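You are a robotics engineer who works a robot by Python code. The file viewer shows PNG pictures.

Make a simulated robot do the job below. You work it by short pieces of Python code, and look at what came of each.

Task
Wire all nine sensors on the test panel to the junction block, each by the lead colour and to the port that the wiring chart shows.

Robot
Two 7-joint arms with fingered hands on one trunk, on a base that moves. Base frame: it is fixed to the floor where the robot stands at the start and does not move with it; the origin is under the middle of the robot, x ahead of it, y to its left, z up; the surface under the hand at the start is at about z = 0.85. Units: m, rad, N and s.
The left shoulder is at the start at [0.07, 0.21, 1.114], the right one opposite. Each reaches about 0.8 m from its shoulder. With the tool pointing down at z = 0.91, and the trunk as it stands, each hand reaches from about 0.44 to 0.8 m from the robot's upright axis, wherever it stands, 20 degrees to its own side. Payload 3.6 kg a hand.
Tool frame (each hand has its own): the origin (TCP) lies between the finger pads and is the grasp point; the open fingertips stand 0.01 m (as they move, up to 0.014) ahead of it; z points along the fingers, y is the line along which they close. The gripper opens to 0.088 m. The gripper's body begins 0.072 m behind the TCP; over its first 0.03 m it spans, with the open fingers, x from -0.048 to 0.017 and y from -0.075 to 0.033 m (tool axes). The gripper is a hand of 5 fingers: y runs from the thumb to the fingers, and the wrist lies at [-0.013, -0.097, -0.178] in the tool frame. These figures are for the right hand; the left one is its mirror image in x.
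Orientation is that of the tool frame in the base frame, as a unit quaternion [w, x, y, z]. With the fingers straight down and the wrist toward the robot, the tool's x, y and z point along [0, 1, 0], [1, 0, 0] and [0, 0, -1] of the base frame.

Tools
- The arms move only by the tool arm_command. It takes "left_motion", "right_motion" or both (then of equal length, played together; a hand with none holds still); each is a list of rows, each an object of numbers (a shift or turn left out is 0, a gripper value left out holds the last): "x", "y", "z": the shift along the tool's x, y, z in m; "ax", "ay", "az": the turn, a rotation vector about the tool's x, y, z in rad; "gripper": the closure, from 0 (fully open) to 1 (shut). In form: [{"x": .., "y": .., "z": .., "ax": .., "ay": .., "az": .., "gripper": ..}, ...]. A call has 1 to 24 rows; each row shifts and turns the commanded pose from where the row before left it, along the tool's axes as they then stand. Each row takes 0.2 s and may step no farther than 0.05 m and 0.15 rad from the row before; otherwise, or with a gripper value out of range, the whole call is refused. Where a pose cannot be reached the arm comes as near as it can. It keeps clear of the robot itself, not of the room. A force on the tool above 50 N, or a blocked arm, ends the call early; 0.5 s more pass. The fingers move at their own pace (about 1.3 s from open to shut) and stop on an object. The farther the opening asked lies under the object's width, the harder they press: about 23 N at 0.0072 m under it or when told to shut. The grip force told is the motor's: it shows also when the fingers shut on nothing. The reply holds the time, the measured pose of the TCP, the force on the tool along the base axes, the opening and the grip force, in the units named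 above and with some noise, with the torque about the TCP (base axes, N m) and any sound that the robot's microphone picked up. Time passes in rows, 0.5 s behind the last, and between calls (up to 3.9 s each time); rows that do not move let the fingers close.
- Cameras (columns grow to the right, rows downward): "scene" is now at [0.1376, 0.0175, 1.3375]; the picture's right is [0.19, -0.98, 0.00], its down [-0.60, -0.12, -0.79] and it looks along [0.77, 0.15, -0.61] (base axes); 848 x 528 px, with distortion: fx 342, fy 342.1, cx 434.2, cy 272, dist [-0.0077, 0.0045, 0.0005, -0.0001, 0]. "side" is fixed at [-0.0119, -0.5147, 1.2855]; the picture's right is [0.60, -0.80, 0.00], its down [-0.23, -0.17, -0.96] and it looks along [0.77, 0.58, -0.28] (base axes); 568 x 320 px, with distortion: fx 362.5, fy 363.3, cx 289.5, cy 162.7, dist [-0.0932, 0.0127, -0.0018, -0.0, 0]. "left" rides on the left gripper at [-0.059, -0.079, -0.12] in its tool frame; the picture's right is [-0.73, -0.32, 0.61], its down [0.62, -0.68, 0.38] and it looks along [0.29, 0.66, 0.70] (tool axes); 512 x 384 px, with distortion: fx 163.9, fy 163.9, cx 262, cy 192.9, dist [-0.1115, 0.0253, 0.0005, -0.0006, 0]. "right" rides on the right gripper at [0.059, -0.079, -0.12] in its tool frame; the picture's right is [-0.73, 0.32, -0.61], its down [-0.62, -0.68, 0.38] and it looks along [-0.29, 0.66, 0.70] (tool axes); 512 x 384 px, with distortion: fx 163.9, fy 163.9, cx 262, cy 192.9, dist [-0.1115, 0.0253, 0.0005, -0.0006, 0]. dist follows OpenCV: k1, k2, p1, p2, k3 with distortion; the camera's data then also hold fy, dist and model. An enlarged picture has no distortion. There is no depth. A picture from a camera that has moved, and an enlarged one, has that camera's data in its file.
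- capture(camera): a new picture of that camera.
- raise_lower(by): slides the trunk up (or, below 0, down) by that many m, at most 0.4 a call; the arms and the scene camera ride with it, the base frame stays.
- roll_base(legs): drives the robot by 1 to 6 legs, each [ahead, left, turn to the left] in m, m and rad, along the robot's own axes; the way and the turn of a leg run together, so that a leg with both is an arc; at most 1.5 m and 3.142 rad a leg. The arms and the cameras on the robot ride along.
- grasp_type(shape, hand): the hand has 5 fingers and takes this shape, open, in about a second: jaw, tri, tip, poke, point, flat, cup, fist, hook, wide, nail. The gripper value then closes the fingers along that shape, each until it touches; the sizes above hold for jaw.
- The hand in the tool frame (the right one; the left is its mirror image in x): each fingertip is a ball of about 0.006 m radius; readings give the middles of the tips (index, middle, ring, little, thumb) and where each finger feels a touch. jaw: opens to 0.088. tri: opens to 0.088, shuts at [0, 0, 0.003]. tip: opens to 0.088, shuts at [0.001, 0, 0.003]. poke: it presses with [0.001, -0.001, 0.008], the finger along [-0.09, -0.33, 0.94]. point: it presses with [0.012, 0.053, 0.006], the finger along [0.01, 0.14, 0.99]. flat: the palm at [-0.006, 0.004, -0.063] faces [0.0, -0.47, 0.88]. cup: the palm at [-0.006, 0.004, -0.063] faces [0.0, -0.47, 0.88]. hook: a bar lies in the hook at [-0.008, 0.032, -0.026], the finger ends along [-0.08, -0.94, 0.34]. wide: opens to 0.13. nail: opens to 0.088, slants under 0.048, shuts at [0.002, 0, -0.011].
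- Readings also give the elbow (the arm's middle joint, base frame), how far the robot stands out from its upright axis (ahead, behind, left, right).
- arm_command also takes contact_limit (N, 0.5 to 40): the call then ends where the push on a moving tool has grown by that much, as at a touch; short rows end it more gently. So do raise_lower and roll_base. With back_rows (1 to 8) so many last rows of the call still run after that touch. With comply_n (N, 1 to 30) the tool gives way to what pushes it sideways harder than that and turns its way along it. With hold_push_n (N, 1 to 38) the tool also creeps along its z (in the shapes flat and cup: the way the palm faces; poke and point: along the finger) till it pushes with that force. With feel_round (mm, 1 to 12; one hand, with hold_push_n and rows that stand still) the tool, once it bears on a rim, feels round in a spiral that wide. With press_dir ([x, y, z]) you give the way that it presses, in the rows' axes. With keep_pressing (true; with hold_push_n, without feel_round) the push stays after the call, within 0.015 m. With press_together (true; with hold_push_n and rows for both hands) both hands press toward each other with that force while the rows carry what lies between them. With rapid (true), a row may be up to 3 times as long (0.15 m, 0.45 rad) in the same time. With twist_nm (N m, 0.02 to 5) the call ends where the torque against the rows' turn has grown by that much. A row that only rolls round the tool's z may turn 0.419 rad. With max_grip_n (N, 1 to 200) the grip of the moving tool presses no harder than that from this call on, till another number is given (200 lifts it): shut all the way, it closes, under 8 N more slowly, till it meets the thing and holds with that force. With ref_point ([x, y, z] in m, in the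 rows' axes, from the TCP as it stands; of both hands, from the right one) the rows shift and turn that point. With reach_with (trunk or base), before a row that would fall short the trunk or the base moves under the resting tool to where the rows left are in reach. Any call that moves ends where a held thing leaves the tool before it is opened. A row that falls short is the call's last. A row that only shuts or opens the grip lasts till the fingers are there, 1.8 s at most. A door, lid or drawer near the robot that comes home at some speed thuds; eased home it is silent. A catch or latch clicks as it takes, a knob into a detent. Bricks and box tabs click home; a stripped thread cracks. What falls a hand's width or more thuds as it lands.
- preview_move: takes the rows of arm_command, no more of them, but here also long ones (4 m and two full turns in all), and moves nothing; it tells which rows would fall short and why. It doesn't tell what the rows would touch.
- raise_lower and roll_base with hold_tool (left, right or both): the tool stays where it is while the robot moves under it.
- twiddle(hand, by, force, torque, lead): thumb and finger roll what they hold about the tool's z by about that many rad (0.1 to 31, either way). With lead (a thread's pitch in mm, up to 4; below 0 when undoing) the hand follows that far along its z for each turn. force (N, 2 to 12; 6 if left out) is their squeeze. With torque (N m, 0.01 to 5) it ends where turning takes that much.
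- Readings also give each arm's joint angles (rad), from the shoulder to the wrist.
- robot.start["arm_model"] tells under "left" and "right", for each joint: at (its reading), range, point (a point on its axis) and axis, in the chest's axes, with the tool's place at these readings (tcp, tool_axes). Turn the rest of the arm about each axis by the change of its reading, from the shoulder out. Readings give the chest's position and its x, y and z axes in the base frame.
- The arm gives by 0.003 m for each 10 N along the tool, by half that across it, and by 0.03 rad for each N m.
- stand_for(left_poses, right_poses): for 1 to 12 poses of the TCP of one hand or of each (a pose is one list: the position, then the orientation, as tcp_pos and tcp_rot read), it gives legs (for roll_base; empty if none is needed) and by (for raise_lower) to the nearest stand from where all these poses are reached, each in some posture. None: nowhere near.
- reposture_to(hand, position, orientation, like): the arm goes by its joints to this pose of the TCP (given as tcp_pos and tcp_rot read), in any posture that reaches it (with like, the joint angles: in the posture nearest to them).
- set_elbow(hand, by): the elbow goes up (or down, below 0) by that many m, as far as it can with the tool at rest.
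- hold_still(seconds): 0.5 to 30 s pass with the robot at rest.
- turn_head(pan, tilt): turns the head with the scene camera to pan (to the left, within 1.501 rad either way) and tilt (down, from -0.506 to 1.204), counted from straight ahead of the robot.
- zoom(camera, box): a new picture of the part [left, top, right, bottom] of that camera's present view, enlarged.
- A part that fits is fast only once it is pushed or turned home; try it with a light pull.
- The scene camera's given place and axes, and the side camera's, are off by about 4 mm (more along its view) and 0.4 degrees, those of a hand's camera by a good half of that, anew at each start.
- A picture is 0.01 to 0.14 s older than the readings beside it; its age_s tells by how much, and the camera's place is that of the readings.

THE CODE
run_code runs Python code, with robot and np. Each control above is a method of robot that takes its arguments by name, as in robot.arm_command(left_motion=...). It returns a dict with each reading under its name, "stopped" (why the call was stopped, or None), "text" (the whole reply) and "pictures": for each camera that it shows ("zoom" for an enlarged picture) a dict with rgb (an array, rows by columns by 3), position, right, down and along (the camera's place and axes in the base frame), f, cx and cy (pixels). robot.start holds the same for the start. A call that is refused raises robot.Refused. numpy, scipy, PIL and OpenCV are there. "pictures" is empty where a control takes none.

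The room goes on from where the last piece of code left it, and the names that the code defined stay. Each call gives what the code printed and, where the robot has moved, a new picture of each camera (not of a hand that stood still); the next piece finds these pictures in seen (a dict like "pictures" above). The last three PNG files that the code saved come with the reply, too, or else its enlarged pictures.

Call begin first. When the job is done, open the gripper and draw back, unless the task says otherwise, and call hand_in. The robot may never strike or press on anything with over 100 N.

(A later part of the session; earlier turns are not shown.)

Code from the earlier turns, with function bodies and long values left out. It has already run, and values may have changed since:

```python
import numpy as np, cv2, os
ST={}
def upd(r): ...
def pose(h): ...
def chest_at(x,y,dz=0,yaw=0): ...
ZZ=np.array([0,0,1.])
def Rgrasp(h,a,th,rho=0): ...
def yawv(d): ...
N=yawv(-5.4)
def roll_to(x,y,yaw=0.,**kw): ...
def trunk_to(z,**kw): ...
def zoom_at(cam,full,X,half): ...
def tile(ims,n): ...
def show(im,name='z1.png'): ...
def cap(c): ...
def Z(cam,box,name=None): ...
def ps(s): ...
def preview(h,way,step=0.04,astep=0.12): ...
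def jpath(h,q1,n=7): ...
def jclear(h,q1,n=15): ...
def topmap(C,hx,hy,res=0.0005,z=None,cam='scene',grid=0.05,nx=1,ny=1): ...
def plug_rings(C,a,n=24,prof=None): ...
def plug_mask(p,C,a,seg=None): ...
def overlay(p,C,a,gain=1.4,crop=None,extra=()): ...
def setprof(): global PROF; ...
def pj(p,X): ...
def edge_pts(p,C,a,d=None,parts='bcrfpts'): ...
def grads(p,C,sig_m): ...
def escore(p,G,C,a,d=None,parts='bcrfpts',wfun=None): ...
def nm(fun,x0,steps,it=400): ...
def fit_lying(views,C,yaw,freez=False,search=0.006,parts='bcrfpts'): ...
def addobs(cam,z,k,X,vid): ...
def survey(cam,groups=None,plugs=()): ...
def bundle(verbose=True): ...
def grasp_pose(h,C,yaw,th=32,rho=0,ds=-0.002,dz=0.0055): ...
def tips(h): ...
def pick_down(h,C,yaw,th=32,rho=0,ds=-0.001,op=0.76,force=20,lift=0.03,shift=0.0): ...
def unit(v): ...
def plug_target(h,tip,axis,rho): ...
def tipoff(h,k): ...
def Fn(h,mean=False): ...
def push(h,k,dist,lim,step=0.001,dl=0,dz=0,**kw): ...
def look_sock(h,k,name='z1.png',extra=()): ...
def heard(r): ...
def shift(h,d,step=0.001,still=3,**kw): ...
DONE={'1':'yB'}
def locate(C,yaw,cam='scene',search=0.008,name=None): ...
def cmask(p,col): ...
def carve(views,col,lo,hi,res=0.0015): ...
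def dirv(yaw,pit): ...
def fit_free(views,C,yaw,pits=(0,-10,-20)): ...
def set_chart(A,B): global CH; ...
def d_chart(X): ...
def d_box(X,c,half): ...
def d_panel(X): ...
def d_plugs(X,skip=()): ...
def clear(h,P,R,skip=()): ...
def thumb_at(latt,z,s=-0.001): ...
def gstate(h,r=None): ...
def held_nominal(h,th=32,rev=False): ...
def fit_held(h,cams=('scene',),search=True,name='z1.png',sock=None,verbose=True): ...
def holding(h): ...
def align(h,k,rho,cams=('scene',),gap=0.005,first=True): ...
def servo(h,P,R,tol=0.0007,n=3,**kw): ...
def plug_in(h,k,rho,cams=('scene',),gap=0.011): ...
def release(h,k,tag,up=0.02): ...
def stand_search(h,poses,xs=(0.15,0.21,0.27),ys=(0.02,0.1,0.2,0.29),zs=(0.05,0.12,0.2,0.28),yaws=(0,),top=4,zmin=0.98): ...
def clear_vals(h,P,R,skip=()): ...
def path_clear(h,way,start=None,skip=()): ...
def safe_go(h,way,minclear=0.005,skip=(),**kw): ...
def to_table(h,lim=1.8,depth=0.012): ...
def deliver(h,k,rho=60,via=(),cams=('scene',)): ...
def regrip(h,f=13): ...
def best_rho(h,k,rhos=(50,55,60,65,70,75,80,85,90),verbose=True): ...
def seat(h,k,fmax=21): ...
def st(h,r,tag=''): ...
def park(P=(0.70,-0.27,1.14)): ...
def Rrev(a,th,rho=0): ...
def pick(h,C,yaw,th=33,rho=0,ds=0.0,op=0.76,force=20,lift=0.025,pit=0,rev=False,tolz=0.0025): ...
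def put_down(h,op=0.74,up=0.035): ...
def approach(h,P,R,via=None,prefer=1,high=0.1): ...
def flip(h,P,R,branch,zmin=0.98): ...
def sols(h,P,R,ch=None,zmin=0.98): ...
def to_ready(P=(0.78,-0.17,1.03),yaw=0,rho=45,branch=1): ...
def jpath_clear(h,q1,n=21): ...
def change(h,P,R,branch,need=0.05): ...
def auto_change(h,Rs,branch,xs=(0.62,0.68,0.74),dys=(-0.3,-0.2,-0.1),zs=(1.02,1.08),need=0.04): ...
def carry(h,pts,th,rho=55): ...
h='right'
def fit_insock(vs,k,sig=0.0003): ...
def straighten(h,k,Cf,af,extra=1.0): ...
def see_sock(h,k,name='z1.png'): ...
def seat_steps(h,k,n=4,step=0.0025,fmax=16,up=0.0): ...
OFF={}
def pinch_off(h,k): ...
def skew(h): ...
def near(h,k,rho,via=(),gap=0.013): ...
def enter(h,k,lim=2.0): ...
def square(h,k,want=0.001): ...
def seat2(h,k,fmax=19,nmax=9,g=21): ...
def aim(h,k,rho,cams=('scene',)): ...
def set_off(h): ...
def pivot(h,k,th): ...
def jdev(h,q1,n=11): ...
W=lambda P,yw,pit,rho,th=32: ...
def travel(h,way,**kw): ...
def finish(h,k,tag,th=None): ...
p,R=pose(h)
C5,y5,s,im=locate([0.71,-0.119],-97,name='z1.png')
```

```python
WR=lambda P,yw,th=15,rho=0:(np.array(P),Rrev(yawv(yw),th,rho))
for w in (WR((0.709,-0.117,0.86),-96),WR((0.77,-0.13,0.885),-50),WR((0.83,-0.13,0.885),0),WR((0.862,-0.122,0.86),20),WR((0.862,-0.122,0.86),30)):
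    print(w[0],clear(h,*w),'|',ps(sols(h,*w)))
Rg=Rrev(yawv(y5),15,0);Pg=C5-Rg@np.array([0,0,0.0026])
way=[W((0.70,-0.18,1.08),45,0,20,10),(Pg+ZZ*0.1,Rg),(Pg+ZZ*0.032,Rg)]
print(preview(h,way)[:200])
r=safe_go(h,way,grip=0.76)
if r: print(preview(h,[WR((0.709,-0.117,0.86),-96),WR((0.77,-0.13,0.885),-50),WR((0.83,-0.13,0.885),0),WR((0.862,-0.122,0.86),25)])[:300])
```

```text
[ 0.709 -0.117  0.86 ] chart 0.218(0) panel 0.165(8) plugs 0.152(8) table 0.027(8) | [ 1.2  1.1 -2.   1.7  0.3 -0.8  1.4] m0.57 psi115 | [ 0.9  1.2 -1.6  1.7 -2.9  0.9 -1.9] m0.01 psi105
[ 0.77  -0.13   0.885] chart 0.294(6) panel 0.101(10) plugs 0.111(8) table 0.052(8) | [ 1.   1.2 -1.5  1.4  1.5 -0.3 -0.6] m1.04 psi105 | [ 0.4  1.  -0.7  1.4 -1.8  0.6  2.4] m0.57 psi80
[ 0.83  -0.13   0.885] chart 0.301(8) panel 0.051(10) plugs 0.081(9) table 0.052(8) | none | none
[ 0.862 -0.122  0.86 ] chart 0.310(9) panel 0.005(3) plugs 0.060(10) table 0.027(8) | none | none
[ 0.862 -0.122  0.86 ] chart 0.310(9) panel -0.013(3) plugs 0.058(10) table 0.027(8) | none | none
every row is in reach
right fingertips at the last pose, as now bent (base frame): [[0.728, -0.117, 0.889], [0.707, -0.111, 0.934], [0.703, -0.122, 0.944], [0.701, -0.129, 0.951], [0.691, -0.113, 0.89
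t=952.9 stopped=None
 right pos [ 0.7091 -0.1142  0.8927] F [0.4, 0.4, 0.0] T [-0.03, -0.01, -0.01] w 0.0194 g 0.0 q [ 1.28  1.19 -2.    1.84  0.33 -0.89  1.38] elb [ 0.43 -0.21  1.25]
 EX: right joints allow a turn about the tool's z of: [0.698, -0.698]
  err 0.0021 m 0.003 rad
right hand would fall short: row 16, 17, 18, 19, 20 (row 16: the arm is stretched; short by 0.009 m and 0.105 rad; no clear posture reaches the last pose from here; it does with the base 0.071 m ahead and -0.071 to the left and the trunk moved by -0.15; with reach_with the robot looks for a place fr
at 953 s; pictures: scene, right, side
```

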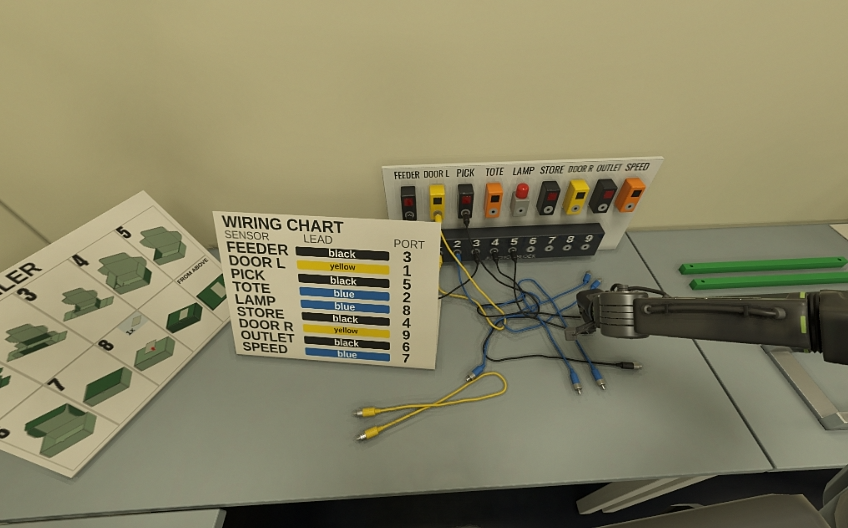

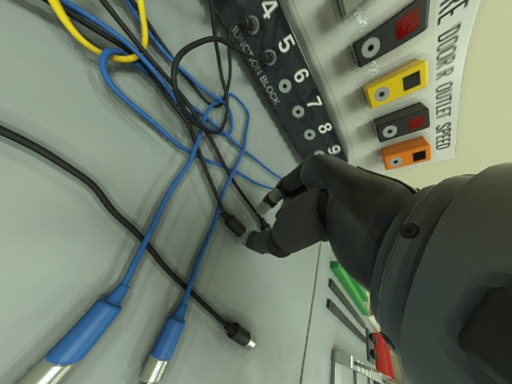

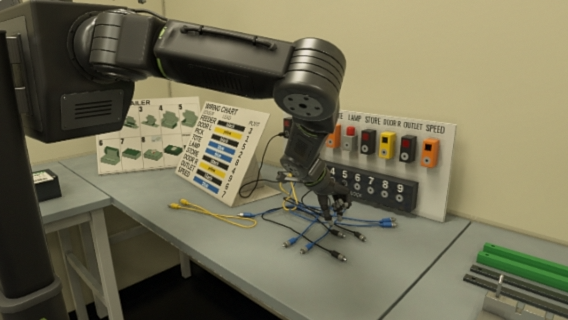

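```python
for bx,by,dz in ((0.27,0.15,0.19),(0.27,0.15,0.12),(0.27,0.08,0.19),(0.27,0.08,0.12),(0.27,0.03,0.15)):
    ch=chest_at(bx,by,dz,0);print(bx,by,dz)
    for w in (WR((0.709,-0.117,0.86),-96),WR((0.77,-0.13,0.885),-50),WR((0.855,-0.122,0.86),15),WR((0.855,-0.122,0.86),15,25)):
        print('    ',ps(sols(h,*w,ch)),'|',clear(h,*w)[14:32])
```

```text
0.27 0.15 0.19
     [ 1.3  0.9 -2.2  1.9  0.3 -1.2  1.8] m0.24 psi115 | [ 1.5  0.7 -2.5  1.9 -2.8  1.1 -1.2] m0.03 psi130 |  panel 0.165(8) pl
     [ 0.5  1.  -1.   1.8  0.7 -0.6  0.1] m0.76 psi85 | [ 1.1  1.1 -1.8  1.8 -2.6  0.5 -2.7] m0.29 psi105 |  panel 0.101(10) p
     [ 1.   0.4 -1.1  0.4  1.9 -1.3 -2.3] m0.12 psi75 | [ 1.   0.4 -1.1  0.4 -1.2  1.3  0.9] m0.12 psi75 |  panel 0.021(3) pl
     [ 1.   0.7 -1.6  0.7  2.4 -1.  -2.4] m0.42 psi100 | [ 1.2  0.6 -1.9  0.7 -0.4  0.9  0.6] m0.47 psi115 |  panel 0.039(5) pl
0.27 0.15 0.12
     [ 1.6  0.9 -2.3  2.1  0.4 -1.2  1.7] m0.18 psi115 | [ 1.6  0.9 -2.4  2.1 -2.7  1.2 -1.4] m0.13 psi119 |  panel 0.165(8) pl
     [ 0.5  1.1 -0.8  1.9  0.8 -0.8  0. ] m0.60 psi80 | [ 1.5  1.2 -2.1  1.9 -2.4  0.5 -2.6] m0.38 psi110 |  panel 0.101(10) p
     [ 1.3  0.7 -1.9  0.8  2.5 -1.1 -2.2] m0.33 psi110 | [ 1.4  0.6 -2.2  0.8 -0.3  1.   0.9] m0.38 psi125 |  panel 0.021(3) pl
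     [ 1.2  0.8 -1.6  1.   2.4 -0.9 -2.2] m0.47 psi100 | [ 1.4  0.8 -2.   1.  -0.5  0.9  0.8] m0.54 psi115 |  panel 0.039(5) pl
0.27 0.08 0.19
     [ 1.4  0.6 -2.4  1.9  0.4 -1.3  2. ] m0.15 psi119 | [ 1.4  0.6 -2.4  1.9 -2.7  1.3 -1.2] m0.12 psi119 |  panel 0.165(8) pl
     [ 0.9  1.  -1.5  1.8  0.5 -0.7  0.5] m0.71 psi90 | [ 0.7  0.9 -1.3  1.8 -2.6  0.7 -2.8] m0.23 psi85 |  panel 0.101(10) p
     [ 1.2  0.5 -1.8  0.7  2.5 -1.  -2.2] m0.41 psi105 | [ 1.2  0.5 -1.9  0.7 -0.6  1.   1. ] m0.43 psi110 |  panel 0.021(3) pl
     [ 1.   0.6 -1.6  0.9  2.3 -0.8 -2.2] m0.56 psi95 | [ 1.2  0.6 -1.9  0.9 -0.5  0.8  0.8] m0.65 psi110 |  panel 0.039(5) pl
0.27 0.08 0.12
     [ 1.7  0.6 -2.5  2.1  0.5 -1.3  2. ] m0.10 psi125 | [ 1.7  0.6 -2.5  2.1 -2.6  1.3 -1.1] m0.10 psi125 |  panel 0.165(8) pl
     [ 0.9  1.  -1.3  2.   0.6 -0.8  0.4] m0.54 psi85 | [ 1.2  1.  -1.6  2.  -2.5  0.8 -2.6] m0.34 psi95 |  panel 0.101(10) p
     [ 1.3  0.6 -1.8  1.   2.4 -1.  -2. ] m0.45 psi105 | [ 1.4  0.6 -2.   1.  -0.5  0.9  1.1] m0.50 psi115 |  panel 0.021(3) pl
     [ 1.2  0.8 -1.6  1.2  2.2 -0.8 -2. ] m0.58 psi95 | [ 1.3  0.7 -1.8  1.2 -0.7  0.8  1.1] m0.65 psi105 |  panel 0.039(5) pl
0.27 0.03 0.15
     [ 1.6  0.4 -2.4  2.   0.6 -1.3  2.1] m0.12 psi125 | [ 1.6  0.4 -2.4  2.  -2.5  1.3 -1. ] m0.12 psi125 |  panel 0.165(8) pl
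     [ 1.2  0.9 -1.7  1.9  0.5 -0.8  0.7] m0.60 psi95 | [ 0.7  0.9 -1.2  1.9 -2.6  0.9 -2.8] m0.22 psi75 |  panel 0.101(10) p
     [ 1.2  0.5 -1.7  0.9  2.3 -0.9 -1.9] m0.51 psi100 | [ 1.3  0.5 -1.9  0.9 -0.6  0.8  1.2] m0.56 psi110 |  panel 0.021(3) pl
     [ 1.1  0.6 -1.6  1.1  2.2 -0.7 -2. ] m0.66 psi95 | [ 1.2  0.6 -1.8  1.1 -0.7  0.7  1.1] m0.73 psi105 |  panel 0.039(5) pl
at 953 s; pictures: none, as the robot has not moved
```

```python
Rg=Rrev(yawv(y5),22,0);Pg=C5-Rg@np.array([0,0,0.0026])
r=safe_go(h,[(Pg+ZZ*0.032,Rg)],quiet=True)
ok=r and r['ok'] and pick(h,C5,y5,th=22,force=14,lift=0.025,rev=True);print(ok)
if ok:
    ok=travel(h,[WR((0.75,-0.13,0.89),-70,22),WR((0.78,-0.135,0.89),-50,22)])
if ok:
    r=roll_to(0.265,0.10,0.0,hold_tool='right');r=trunk_to(1.27,hold_tool='right');st(h,r)
    print(preview(h,[WR((0.83,-0.135,0.885),-10,22),WR((0.858,-0.122,0.875),15,22),WR((0.858,-0.122,0.86),15,22)])[:300])
```

```text
down: tips z [0.8562 0.8584] mid-plug mm (along,lat,z) [0.4 0.1 0.3] F [0.2, 0.0, 0.4] touch None
w 0.0057 g 14.0 F [0.7, 0.0, 1.8] tips [[0.0011, 0.009, 0.0039], [-0.0064, -0.0025, -0.047], [-0.0001, -0.0118, 0.002]] touch [[0.0008, 0.0076, 0.0057], None, [0.0, -0.0069, 0.0033]]
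True
 [ 0.748 -0.13   0.89 ] F [-0.4, 0.6, -0.9] w 0.0056 g 6.2  []
 [ 0.781 -0.135  0.891] F [0.2, 0.6, 0.1] w 0.0038 g 6.0  []
at 964 s; pictures: scene, right, side
```

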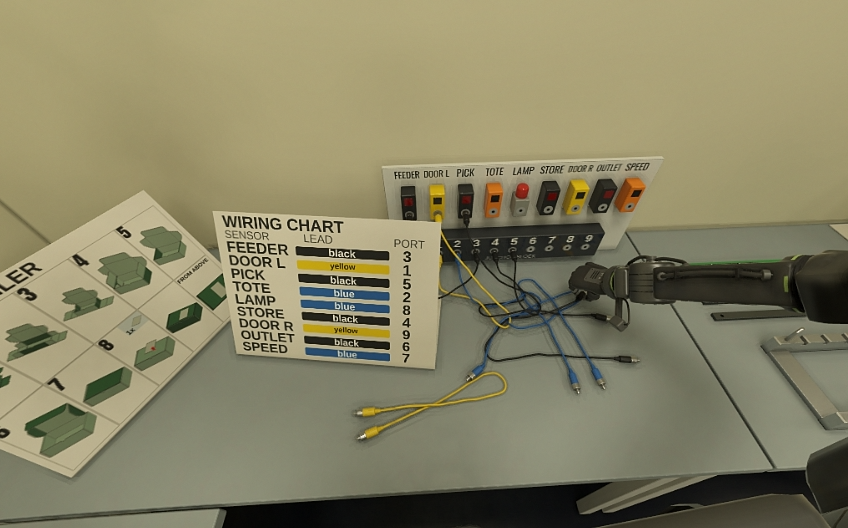

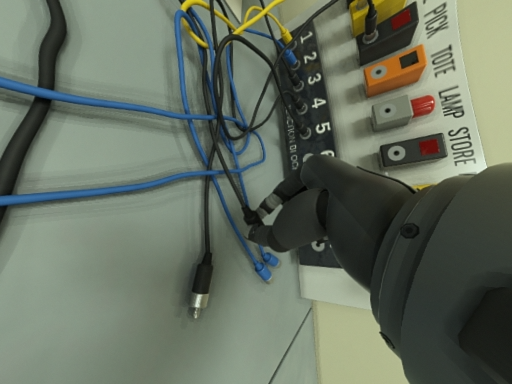

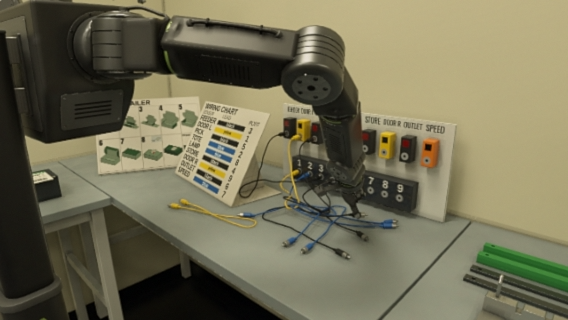

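```python
r=upd(robot.hold_still(seconds=0.5));gstate(h,r);p,R=pose(h)
vs=[zoom_at(c,cap(c),p,0.035) for c in ('right','scene','side')]
show(tile([cv2.resize(np.clip(v['rgb']*1.4,0,255).astype(np.uint8),(450,int(450*v['rgb'].shape[0]/v['rgb'].shape[1])))[:250] for v in vs],3),'z1.png')
show(np.clip(vs[0]['rgb']*1.6,0,255).astype(np.uint8),'z2.png')
```

```text
w 0.0049 g 6.3 F [-0.4, 0.3, 0.0] tips [[0.0007, 0.0092, 0.0046], [-0.007, -0.0023, -0.0504], [0.0013, -0.0114, 0.0029]] touch [[0.0008, 0.0061, 0.0039], None, [0.0006, -0.0082, 0.0032]]
at 965 s; pictures: scene, side, z1.png, z2.png
```

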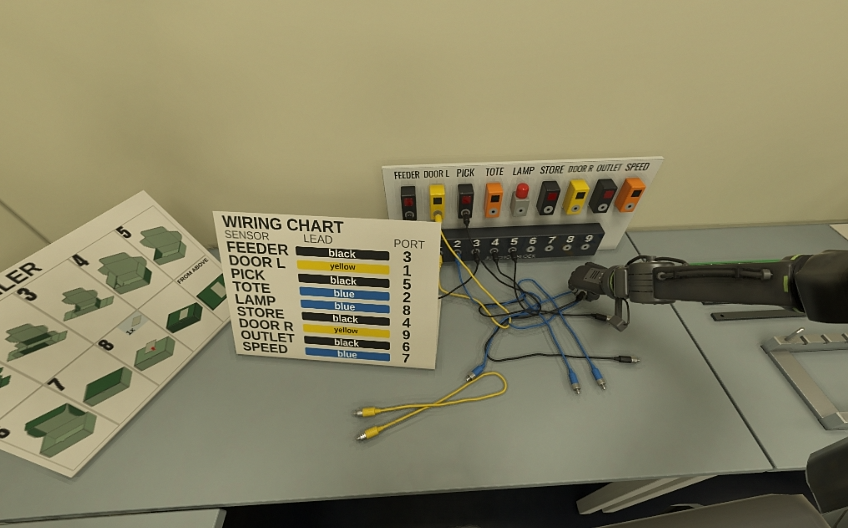

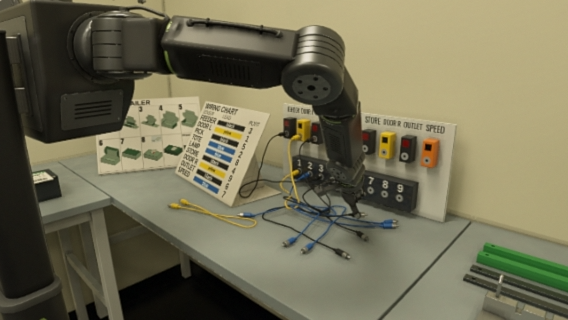

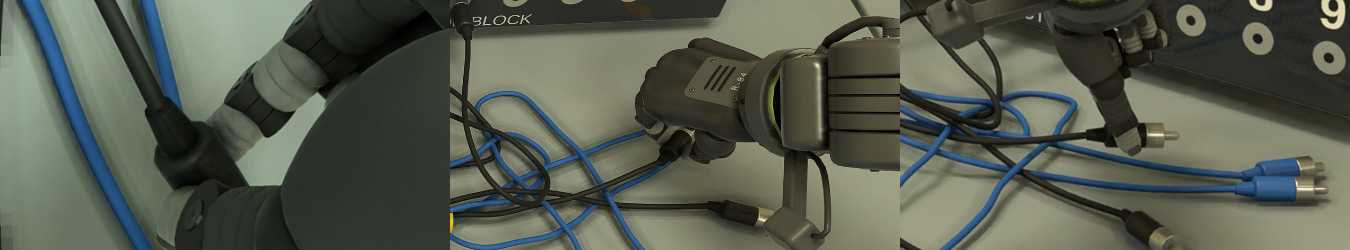

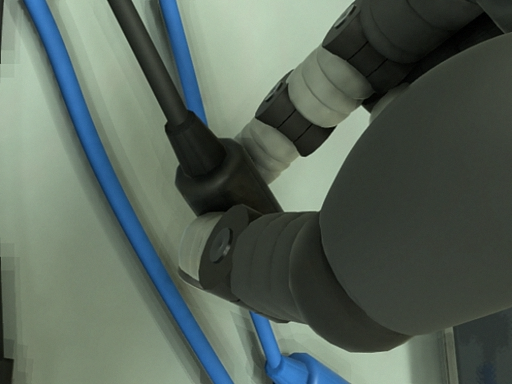

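```python
def holding(h):
    ft=np.array(ST[h+'_fingertips']);return np.linalg.norm(ft[0]-ft[4])>0.0165 and ST[h+'_gripper_force']>2.5
r=roll_to(0.265,0.10,0.0,hold_tool='right');r=trunk_to(1.27,hold_tool='right');st(h,r)
way=[WR((0.83,-0.135,0.885),-15,22),WR((0.868,-0.128,0.878),5,22),WR((0.862,-0.124,0.868),18,22)]
print(preview(h,way)[:300],path_clear(h,way))
ok=travel(h,way);print(ok,ST['right_joint angles'])
```

```text
base [ 0.2651  0.1042 -0.005 ] chest [0.2681, 0.1032, 1.3017] None
chest [0.2676, 0.1022, 1.2692] None
 [ 0.782 -0.133  0.89 ] F [0.4, 0.0, -0.1] w 0.0066 g 6.2  []
every row is in reach
right fingertips at the last pose, as now bent (base frame): [[0.859, -0.115, 0.863], [0.85, -0.13, 0.917], [0.861, -0.128, 0.926], [0.869, -0.127, 0.934], [0.866, -0.135, 0.866]] [0.2915 0.0203 0.0653 0.0091]
 [ 0.829 -0.134  0.886] F [0.1, -0.9, 0.3] w 0.0035 g 6.3  []
 [ 0.868 -0.13   0.876] F [-0.6, -0.2, -0.3] w 0.0035 g 6.2  []
 [ 0.862 -0.124  0.867] F [-0.4, -0.2, 0.7] w 0.0045 g 6.2  []
True [1.422, 0.536, -2.321, 0.85, -0.084, 0.888, 0.66]
at 975 s; pictures: scene, right, left, side
```

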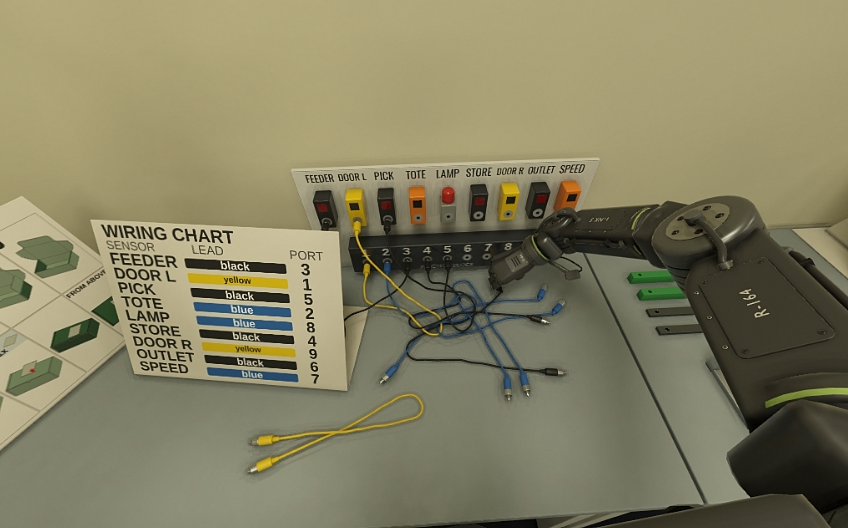

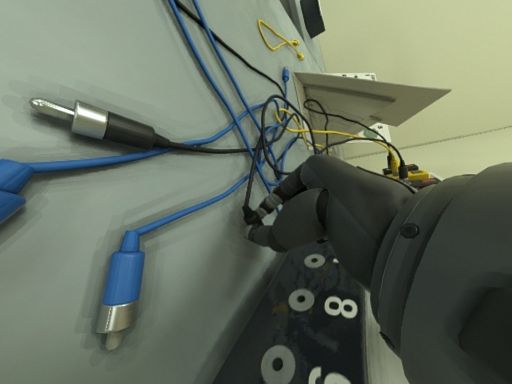

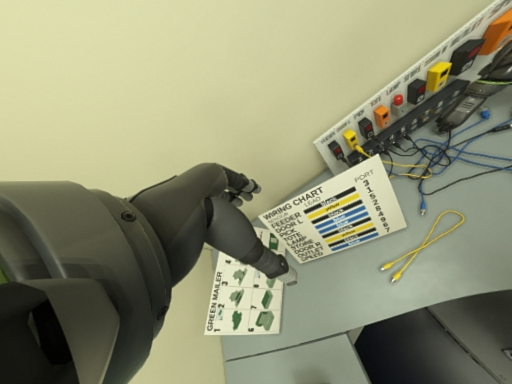

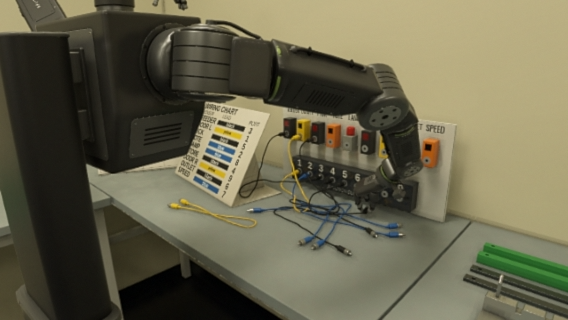

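```python
Cw=put_down(h,op=0.76,up=0.04);print(Cw)
way=[WR((0.80,-0.16,0.98),-30,22),WR((0.75,-0.22,1.05),-80,15)]
r=safe_go(h,way,quiet=True);print(ST['right_joint angles'])
r=roll_to(0.25,0.27,0.0,hold_tool='right');trunk_to(1.31)
im=topmap([0.76,-0.04],0.17,0.23,res=0.0005,nx=2,ny=2);show(im,'z1.png')
```

```text
put: tips z [0.8565 0.858 ] touch
[ 0.8632 -0.1243  0.857 ]
PREVIEW: right hand would fall short: row 13, 14, 15 (row 13: joint 6, 7 at its end (1 is at the shoulder); short by 0.014 m and 0.105 rad; another posture of the arm reaches the last pose; with reach_with the robot looks for a place from which the rows are in reach)
[1.478, 0.628, -2.196, 0.988, -0.291, 0.873, 0.808]
base [0.2577 0.2005 0.001 ] chest [0.2596, 0.1994, 1.2694] None
chest [0.2586, 0.1995, 1.3087] None
at 984 s; pictures: scene, right, left, side, z1.png
```

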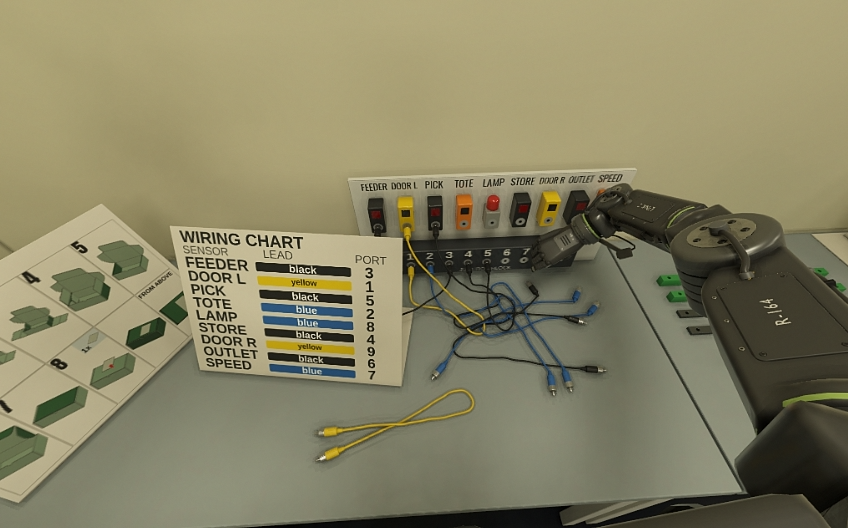

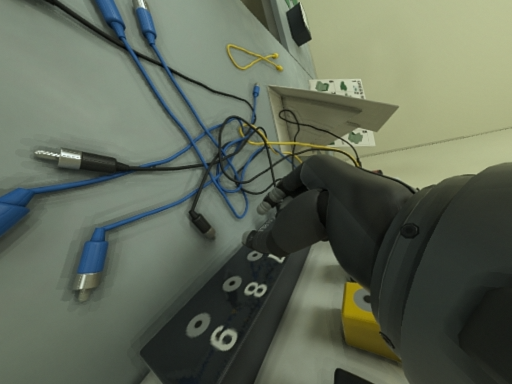

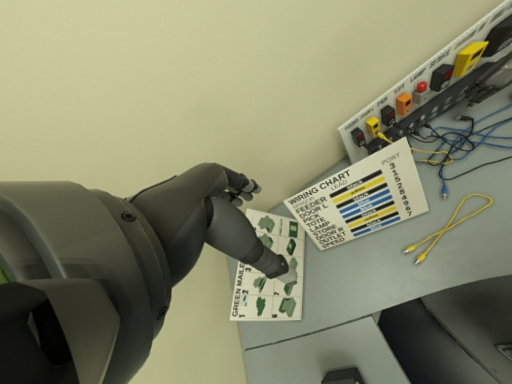

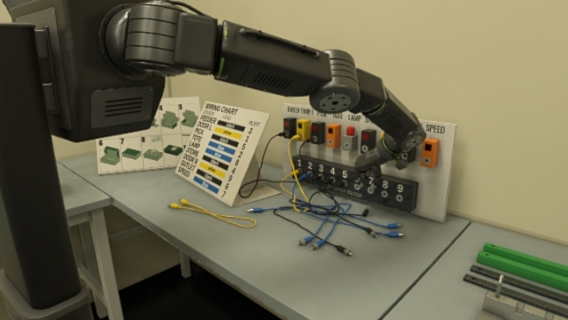

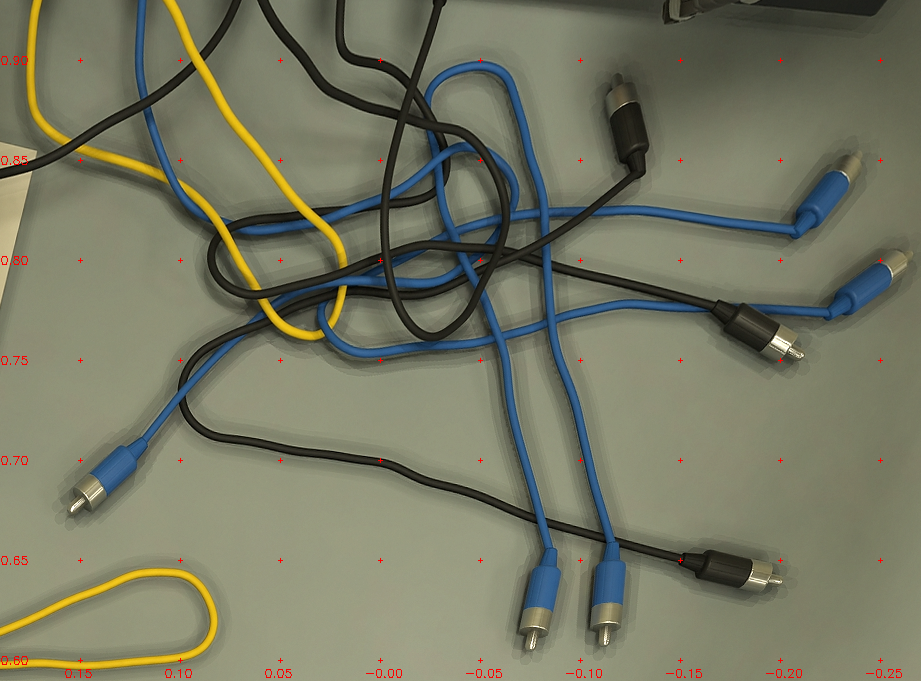

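```python
C5,y5,s,im=locate([0.864,-0.123],12,name='z1.png')
p,R=pose(h);r=safe_go(h,[(np.array([0.78,-0.13,1.0]),R),(np.array([0.70,-0.13,1.06]),R)],quiet=True)
if r and r['ok']:
    roll_to(0.25,0.27,0.0)
    Rg=Rgrasp('right',yawv(y5+3),32,0);Pg=C5-Rg@np.array([0,0,0.0026]);print(ps(sols(h,Pg,Rg)),clear(h,Pg,Rg))
    ok=auto_change(h,[Rgrasp(h,yawv(30),32,20),Rgrasp(h,yawv(45),25,10)],0,xs=(0.70,0.74,0.78),dys=(-0.45,-0.38,-0.3),zs=(1.04,1.1))
    print(ok)
```

```text
plug scene [ 0.8612 -0.1239] yaw 13.2 score 40
base [ 0.2505  0.2671 -0.002 ] chest [0.2519, 0.2669, 1.3048] None
[ 0.8  0.8 -1.3  1.2  0.2 -0.9  2.5] m0.48 psi90 | [ 1.4  0.7 -2.4  1.2 -2.7  0.8 -0.1] m0.17 psi135 chart 0.213(3) panel 0.046(8) plugs 0.082(7) table 0.006(10)
change to [ 0.74   -0.1129  1.1   ] [ 1.9  1.5 -2.   2.   1.1 -1.   1.7] m0.41 psi95 clear [0.193 0.127 0.202 0.201 0.397]
  q [1.939, 1.511, -2.058, 2.044, 1.091, -1.002, 1.649]
True
at 991 s; pictures: scene, right, left, side, z1.png
```

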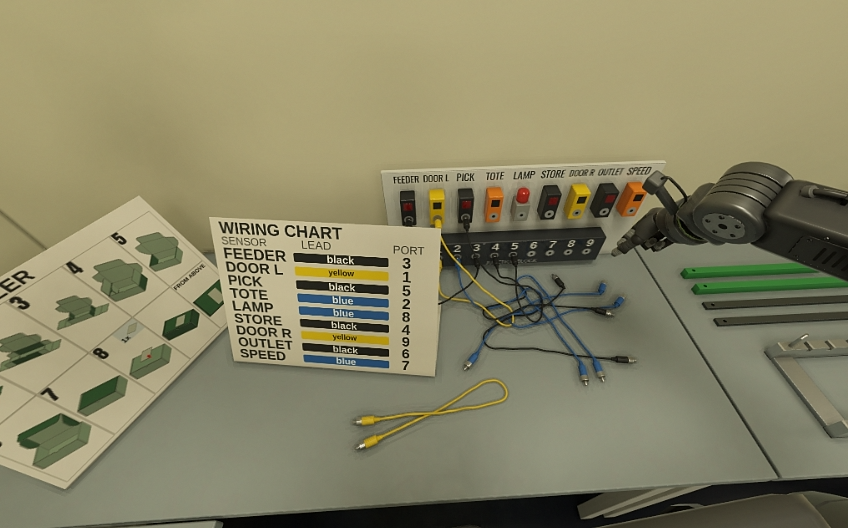

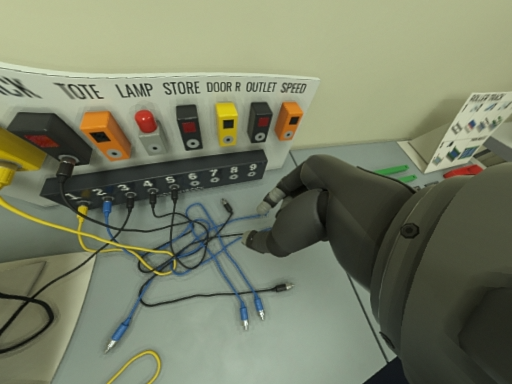

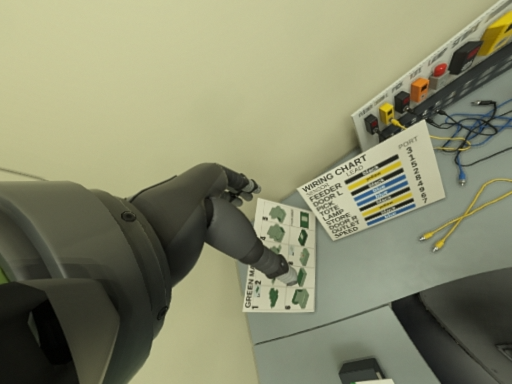

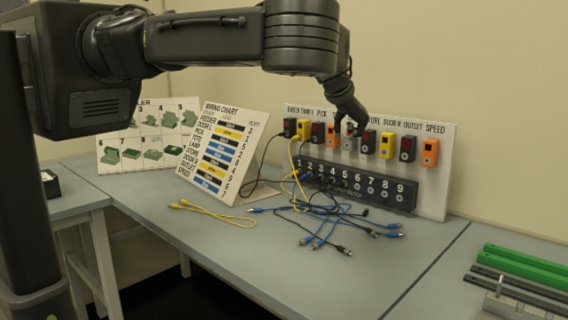

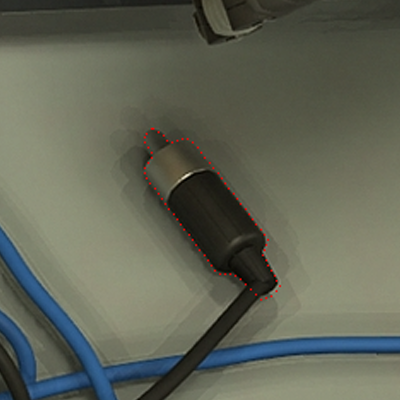

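```python
def grab(h,C,y,th=32,ds=-0.001,force=14,lift=0.025,dy=3,op=0.76,via=None):
    Cg=C+yawv(y)*ds;Rg=Rgrasp(h,yawv(y+dy),th,0);Pg=Cg-Rg@np.array([0,0,0.0026])
    via=[(Pg+ZZ*0.09-N*0.02,Rg)] if via is None else via
    pv=preview(h,via+[(Pg+ZZ*0.032,Rg),(Pg,Rg)])
    if 'fall short' in pv: print(pv[:330]);return False
    r=safe_go(h,via+[(Pg+ZZ*0.032,Rg)],grip=op,quiet=True)
    return bool(r and r['ok'] and pick(h,Cg,y+dy,th=th,force=force,lift=lift,op=op))
C5,y5,s,im=locate(C5,y5)
ok=grab(h,C5,y5);print(ok)
ok=ok and travel(h,[W((0.862,-0.11,0.93),5,15,25),W((0.868,-0.085,0.965),-5,25,55),W((0.868,-0.07,0.925),-5,5,60)])
if ok: o=fit_held(h,('scene',),sock='6')
```

```text
plug scene [ 0.8611 -0.1239] yaw 13.2 score 49
down: tips z [0.858  0.8586] mid-plug mm (along,lat,z) [0.5 0.8 1.3] F [0.3, 0.0, 0.2] touch None
w 0.0076 g 5.8 F [0.5, -0.2, 0.1] tips [[0.0021, 0.0077, 0.0041], [-0.0077, -0.0031, -0.0436], [0.0, -0.0132, 0.0021]] touch [[0.0023, 0.0058, 0.0035], None, [-0.0007, -0.0096, 0.003]]
True
 [ 0.861 -0.11   0.931] F [-0.5, -0.9, -0.1] w 0.0086 g 6.5  []
 [ 0.868 -0.087  0.965] F [-1.0, 0.8, -0.5] w 0.0092 g 6.1  []
 [ 0.87  -0.069  0.926] F [0.7, 0.0, 0.0] w 0.0075 g 6.0  []
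held c [-0.0004 -0.0013  0.0038] tilt 31.6 side -1.1 scores [38.3, 32.5] w 0.0075 g 5.8 F [-0.1  0.3  0.4]
   tip-socket mm: along -21.4 lat -6.1 z 23.2; axis lat 1.0 up 5.9 deg; socket seen right(0.8,-2.2) scene(0.0,-0.2)
at 1006 s; pictures: scene, right, side, z1.png
```

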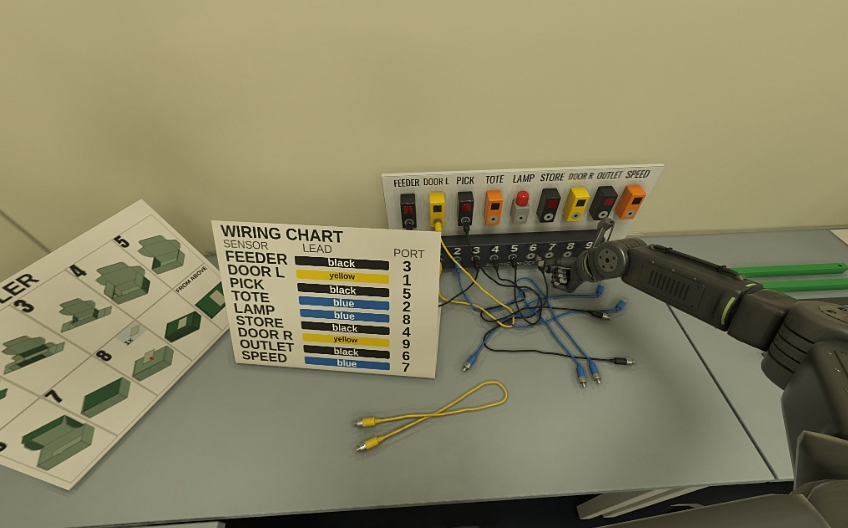

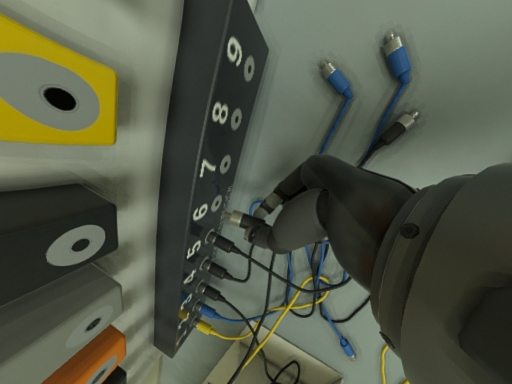

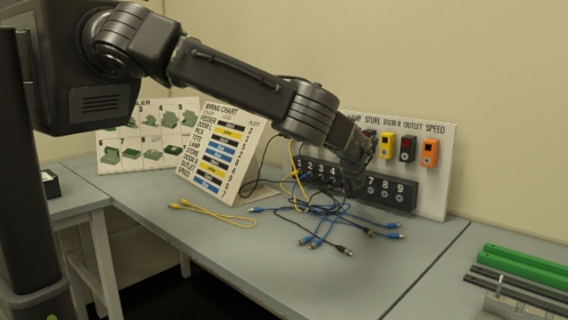

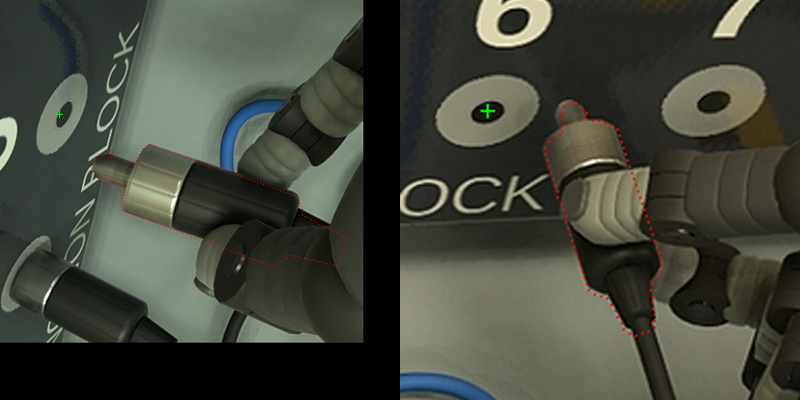

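```python
ok=near(h,'6',60) and aim(h,'6',60) and finish(h,'6','K34');print(ok)
```

```text
held c [ 0.0009 -0.0002  0.0049] tilt 32.5 side -2.8 scores [41.2, 34.4] w 0.0074 g 6.3 F [-0.3 -0.1 -0.1]
   tip-socket mm: along -10.9 lat 0.2 z -0.8; axis lat 1.6 up 1.0 deg; socket seen right(-1.2,0.9) scene(-0.0,-0.3)
   chart 0.267(4) panel 0.019(0) plugs 0.052(10) table 0.028(9)
held c [ 0.0013 -0.002   0.0037] tilt 32.1 side -0.8 scores [38.8, 23.7] w 0.0074 g 6.3 F [-0.2 -0.1 -0.6]
   tip-socket mm: along -5.9 lat -0.4 z 1.2; axis lat -1.2 up -1.7 deg; socket seen right(-0.0,-0.4) scene(0.0,-0.3)
  pinch at s=-1.4 off [-0.1 -0.3  0.1] skew 0.0
  enter [-0.4 -0.7  1.3] [ 0.1 -0.2  0.4] []
  enter [0.8 0.8 1.2] [-0.7 -0.2 -0.2] []
  enter [ 3.  -1.  -0.3] [-2.1 -0.2 -0.3] []
in socket: depth 2.3 mm, yaw off -1.8, pitch -0.6, off 0.1 0.0 score 63
  tips on plug [array([-0.5, -6. , -7.6]), array([-1.4,  4. , 10. ])]
  grip [-29.6   1.4   0.1] [-1.3 -0.2 -0.4] skew -0.5 g 9.6
  seat [-27.4  -0.9   0.5] [-2.5  0.2  0.8] skew 1.2 w 0.0080 g 21.2 []  
  seat [-27.   -0.7  -0.1] [-4.9  0.3  1. ] skew 1.0 w 0.0071 g 21.5 []  
  seat [-26.5  -0.7  -0.8] [-6.7 -0.4  1.2] skew 1.0 w 0.0071 g 21.3 []  
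  seat [-24.6  -0.2  -0.8] [-9.1 -0.9  1. ] skew 1.3 w 0.0072 g 21.5 []  
  seat [-21.9  -0.8   0.4] [-10.8  -0.8   0.9] skew 0.4 w 0.0071 g 21.1 ['heard: snap']  
snap True
pull test [(np.float64(8.8), -4.1, []), (np.float64(8.4), -2.2, []), (np.float64(8.7), 0.6, []), (np.float64(6.3), 3.4, [])]
True
at 1033 s; pictures: scene, right, side, z1.png, z2.png
```

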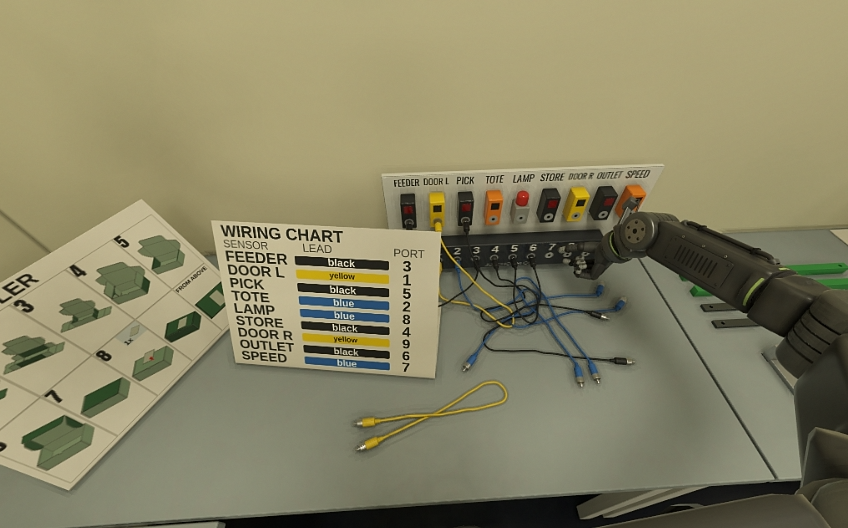

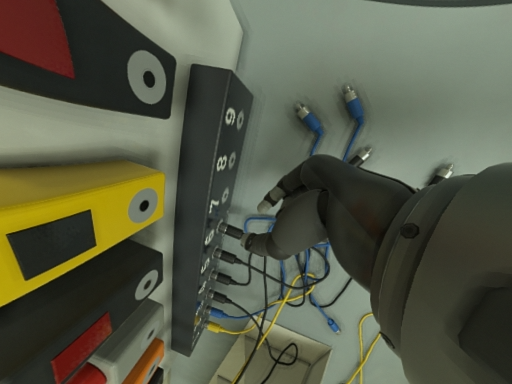

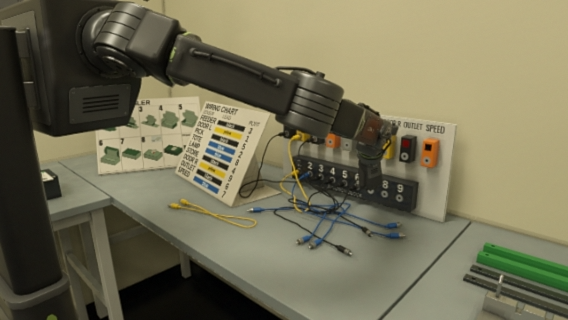

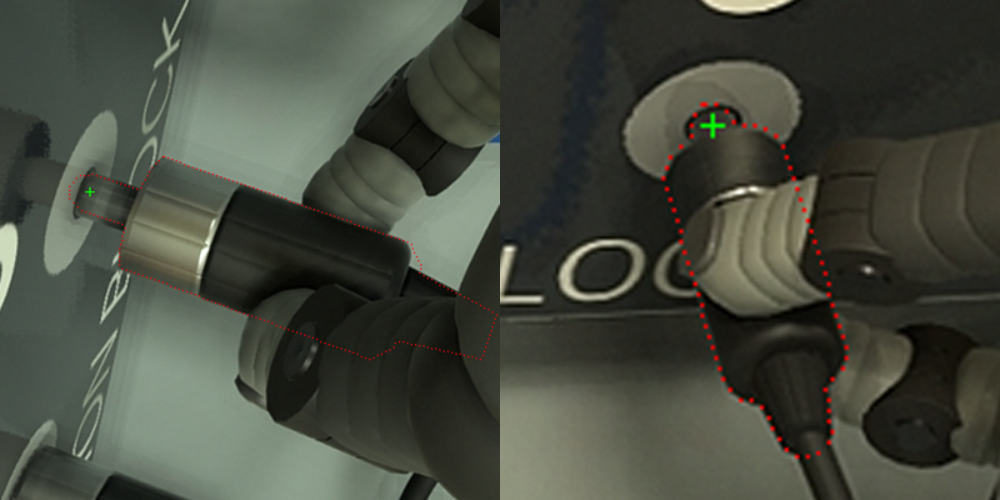

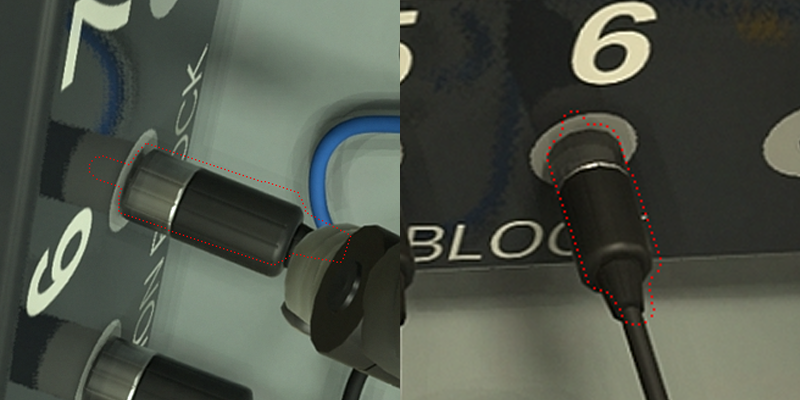

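```python
def back(h='right'):
    p,R=pose(h);return safe_go(h,[(np.array([0.80,p[1]-0.05,max(1.04,p[2]+0.02)]),R),(np.array([0.70,-0.22,1.16]),R)],quiet=True)
back()
im=topmap([0.76,-0.06],0.17,0.25,res=0.0005,nx=2,ny=2);show(im,'z1.png')
C6,y6,s,im=locate([0.83,-0.22],-38,search=0.015,name='z2.png')
for th in (20,31):
  for yw in (y6,y6+12):
    Rg=Rgrasp('right',yawv(yw),th,0);Pg=C6-Rg@np.array([0,0,0.0026])
    print(th,yw,clear(h,Pg,Rg))
    for bx,by,dz,yy in ((0.25,0.27,0.19,0),(0.25,0.27,0.28,0),(0.18,0.27,0.19,0),(0.22,0.27,0.22,-0.3)):
        print('    ',bx,by,dz,yy,ps(sols(h,Pg,Rg,chest_at(bx,by,dz,yy))))
```

```text
plug scene [ 0.8301 -0.2164] yaw -38.5 score 27
20 -38.47638852540543 chart 0.243(3) panel 0.003(0) plugs 0.070(4) table 0.016(10)
     0.25 0.27 0.19 0 none | none
     0.25 0.27 0.28 0 none | none
     0.18 0.27 0.19 0 none | none
     0.22 0.27 0.22 -0.3 none | none
20 -26.476388525405433 chart 0.243(3) panel 0.018(0) plugs 0.082(4) table 0.016(10)
     0.25 0.27 0.19 0 [ 1.2  0.5 -2.2  0.6  1.3 -1.1  2.6] m0.31 psi130 | [ 1.2  0.5 -2.2  0.6 -1.9  1.1 -0.5] m0.31 psi130
     0.25 0.27 0.28 0 none | none
     0.18 0.27 0.19 0 none | none
     0.22 0.27 0.22 -0.3 none | none
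31 -38.47638852540543 chart 0.226(3) panel 0.026(0) plugs 0.064(4) table 0.007(10)
     0.25 0.27 0.19 0 [ 1.1  0.5 -1.7  0.6  0.8 -1.3  2.9] m0.12 psi105 | [ 1.2  0.4 -2.3  0.6 -1.9  1.1 -0.2] m0.27 psi135
     0.25 0.27 0.28 0 none | none
     0.18 0.27 0.19 0 none | none
     0.22 0.27 0.22 -0.3 none | none
31 -26.476388525405433 chart 0.232(3) panel 0.044(0) plugs 0.082(4) table 0.007(10)
     0.25 0.27 0.19 0 [ 1.   0.7 -1.6  0.9  0.6 -1.2  2.8] m0.17 psi100 | [ 1.3  0.6 -2.2  0.9 -2.1  1.1 -0.1] m0.33 psi130
     0.25 0.27 0.28 0 none | none
     0.18 0.27 0.19 0 none | none
     0.22 0.27 0.22 -0.3 none | none
at 1035 s; pictures: scene, right, side, z1.png, z2.png
```

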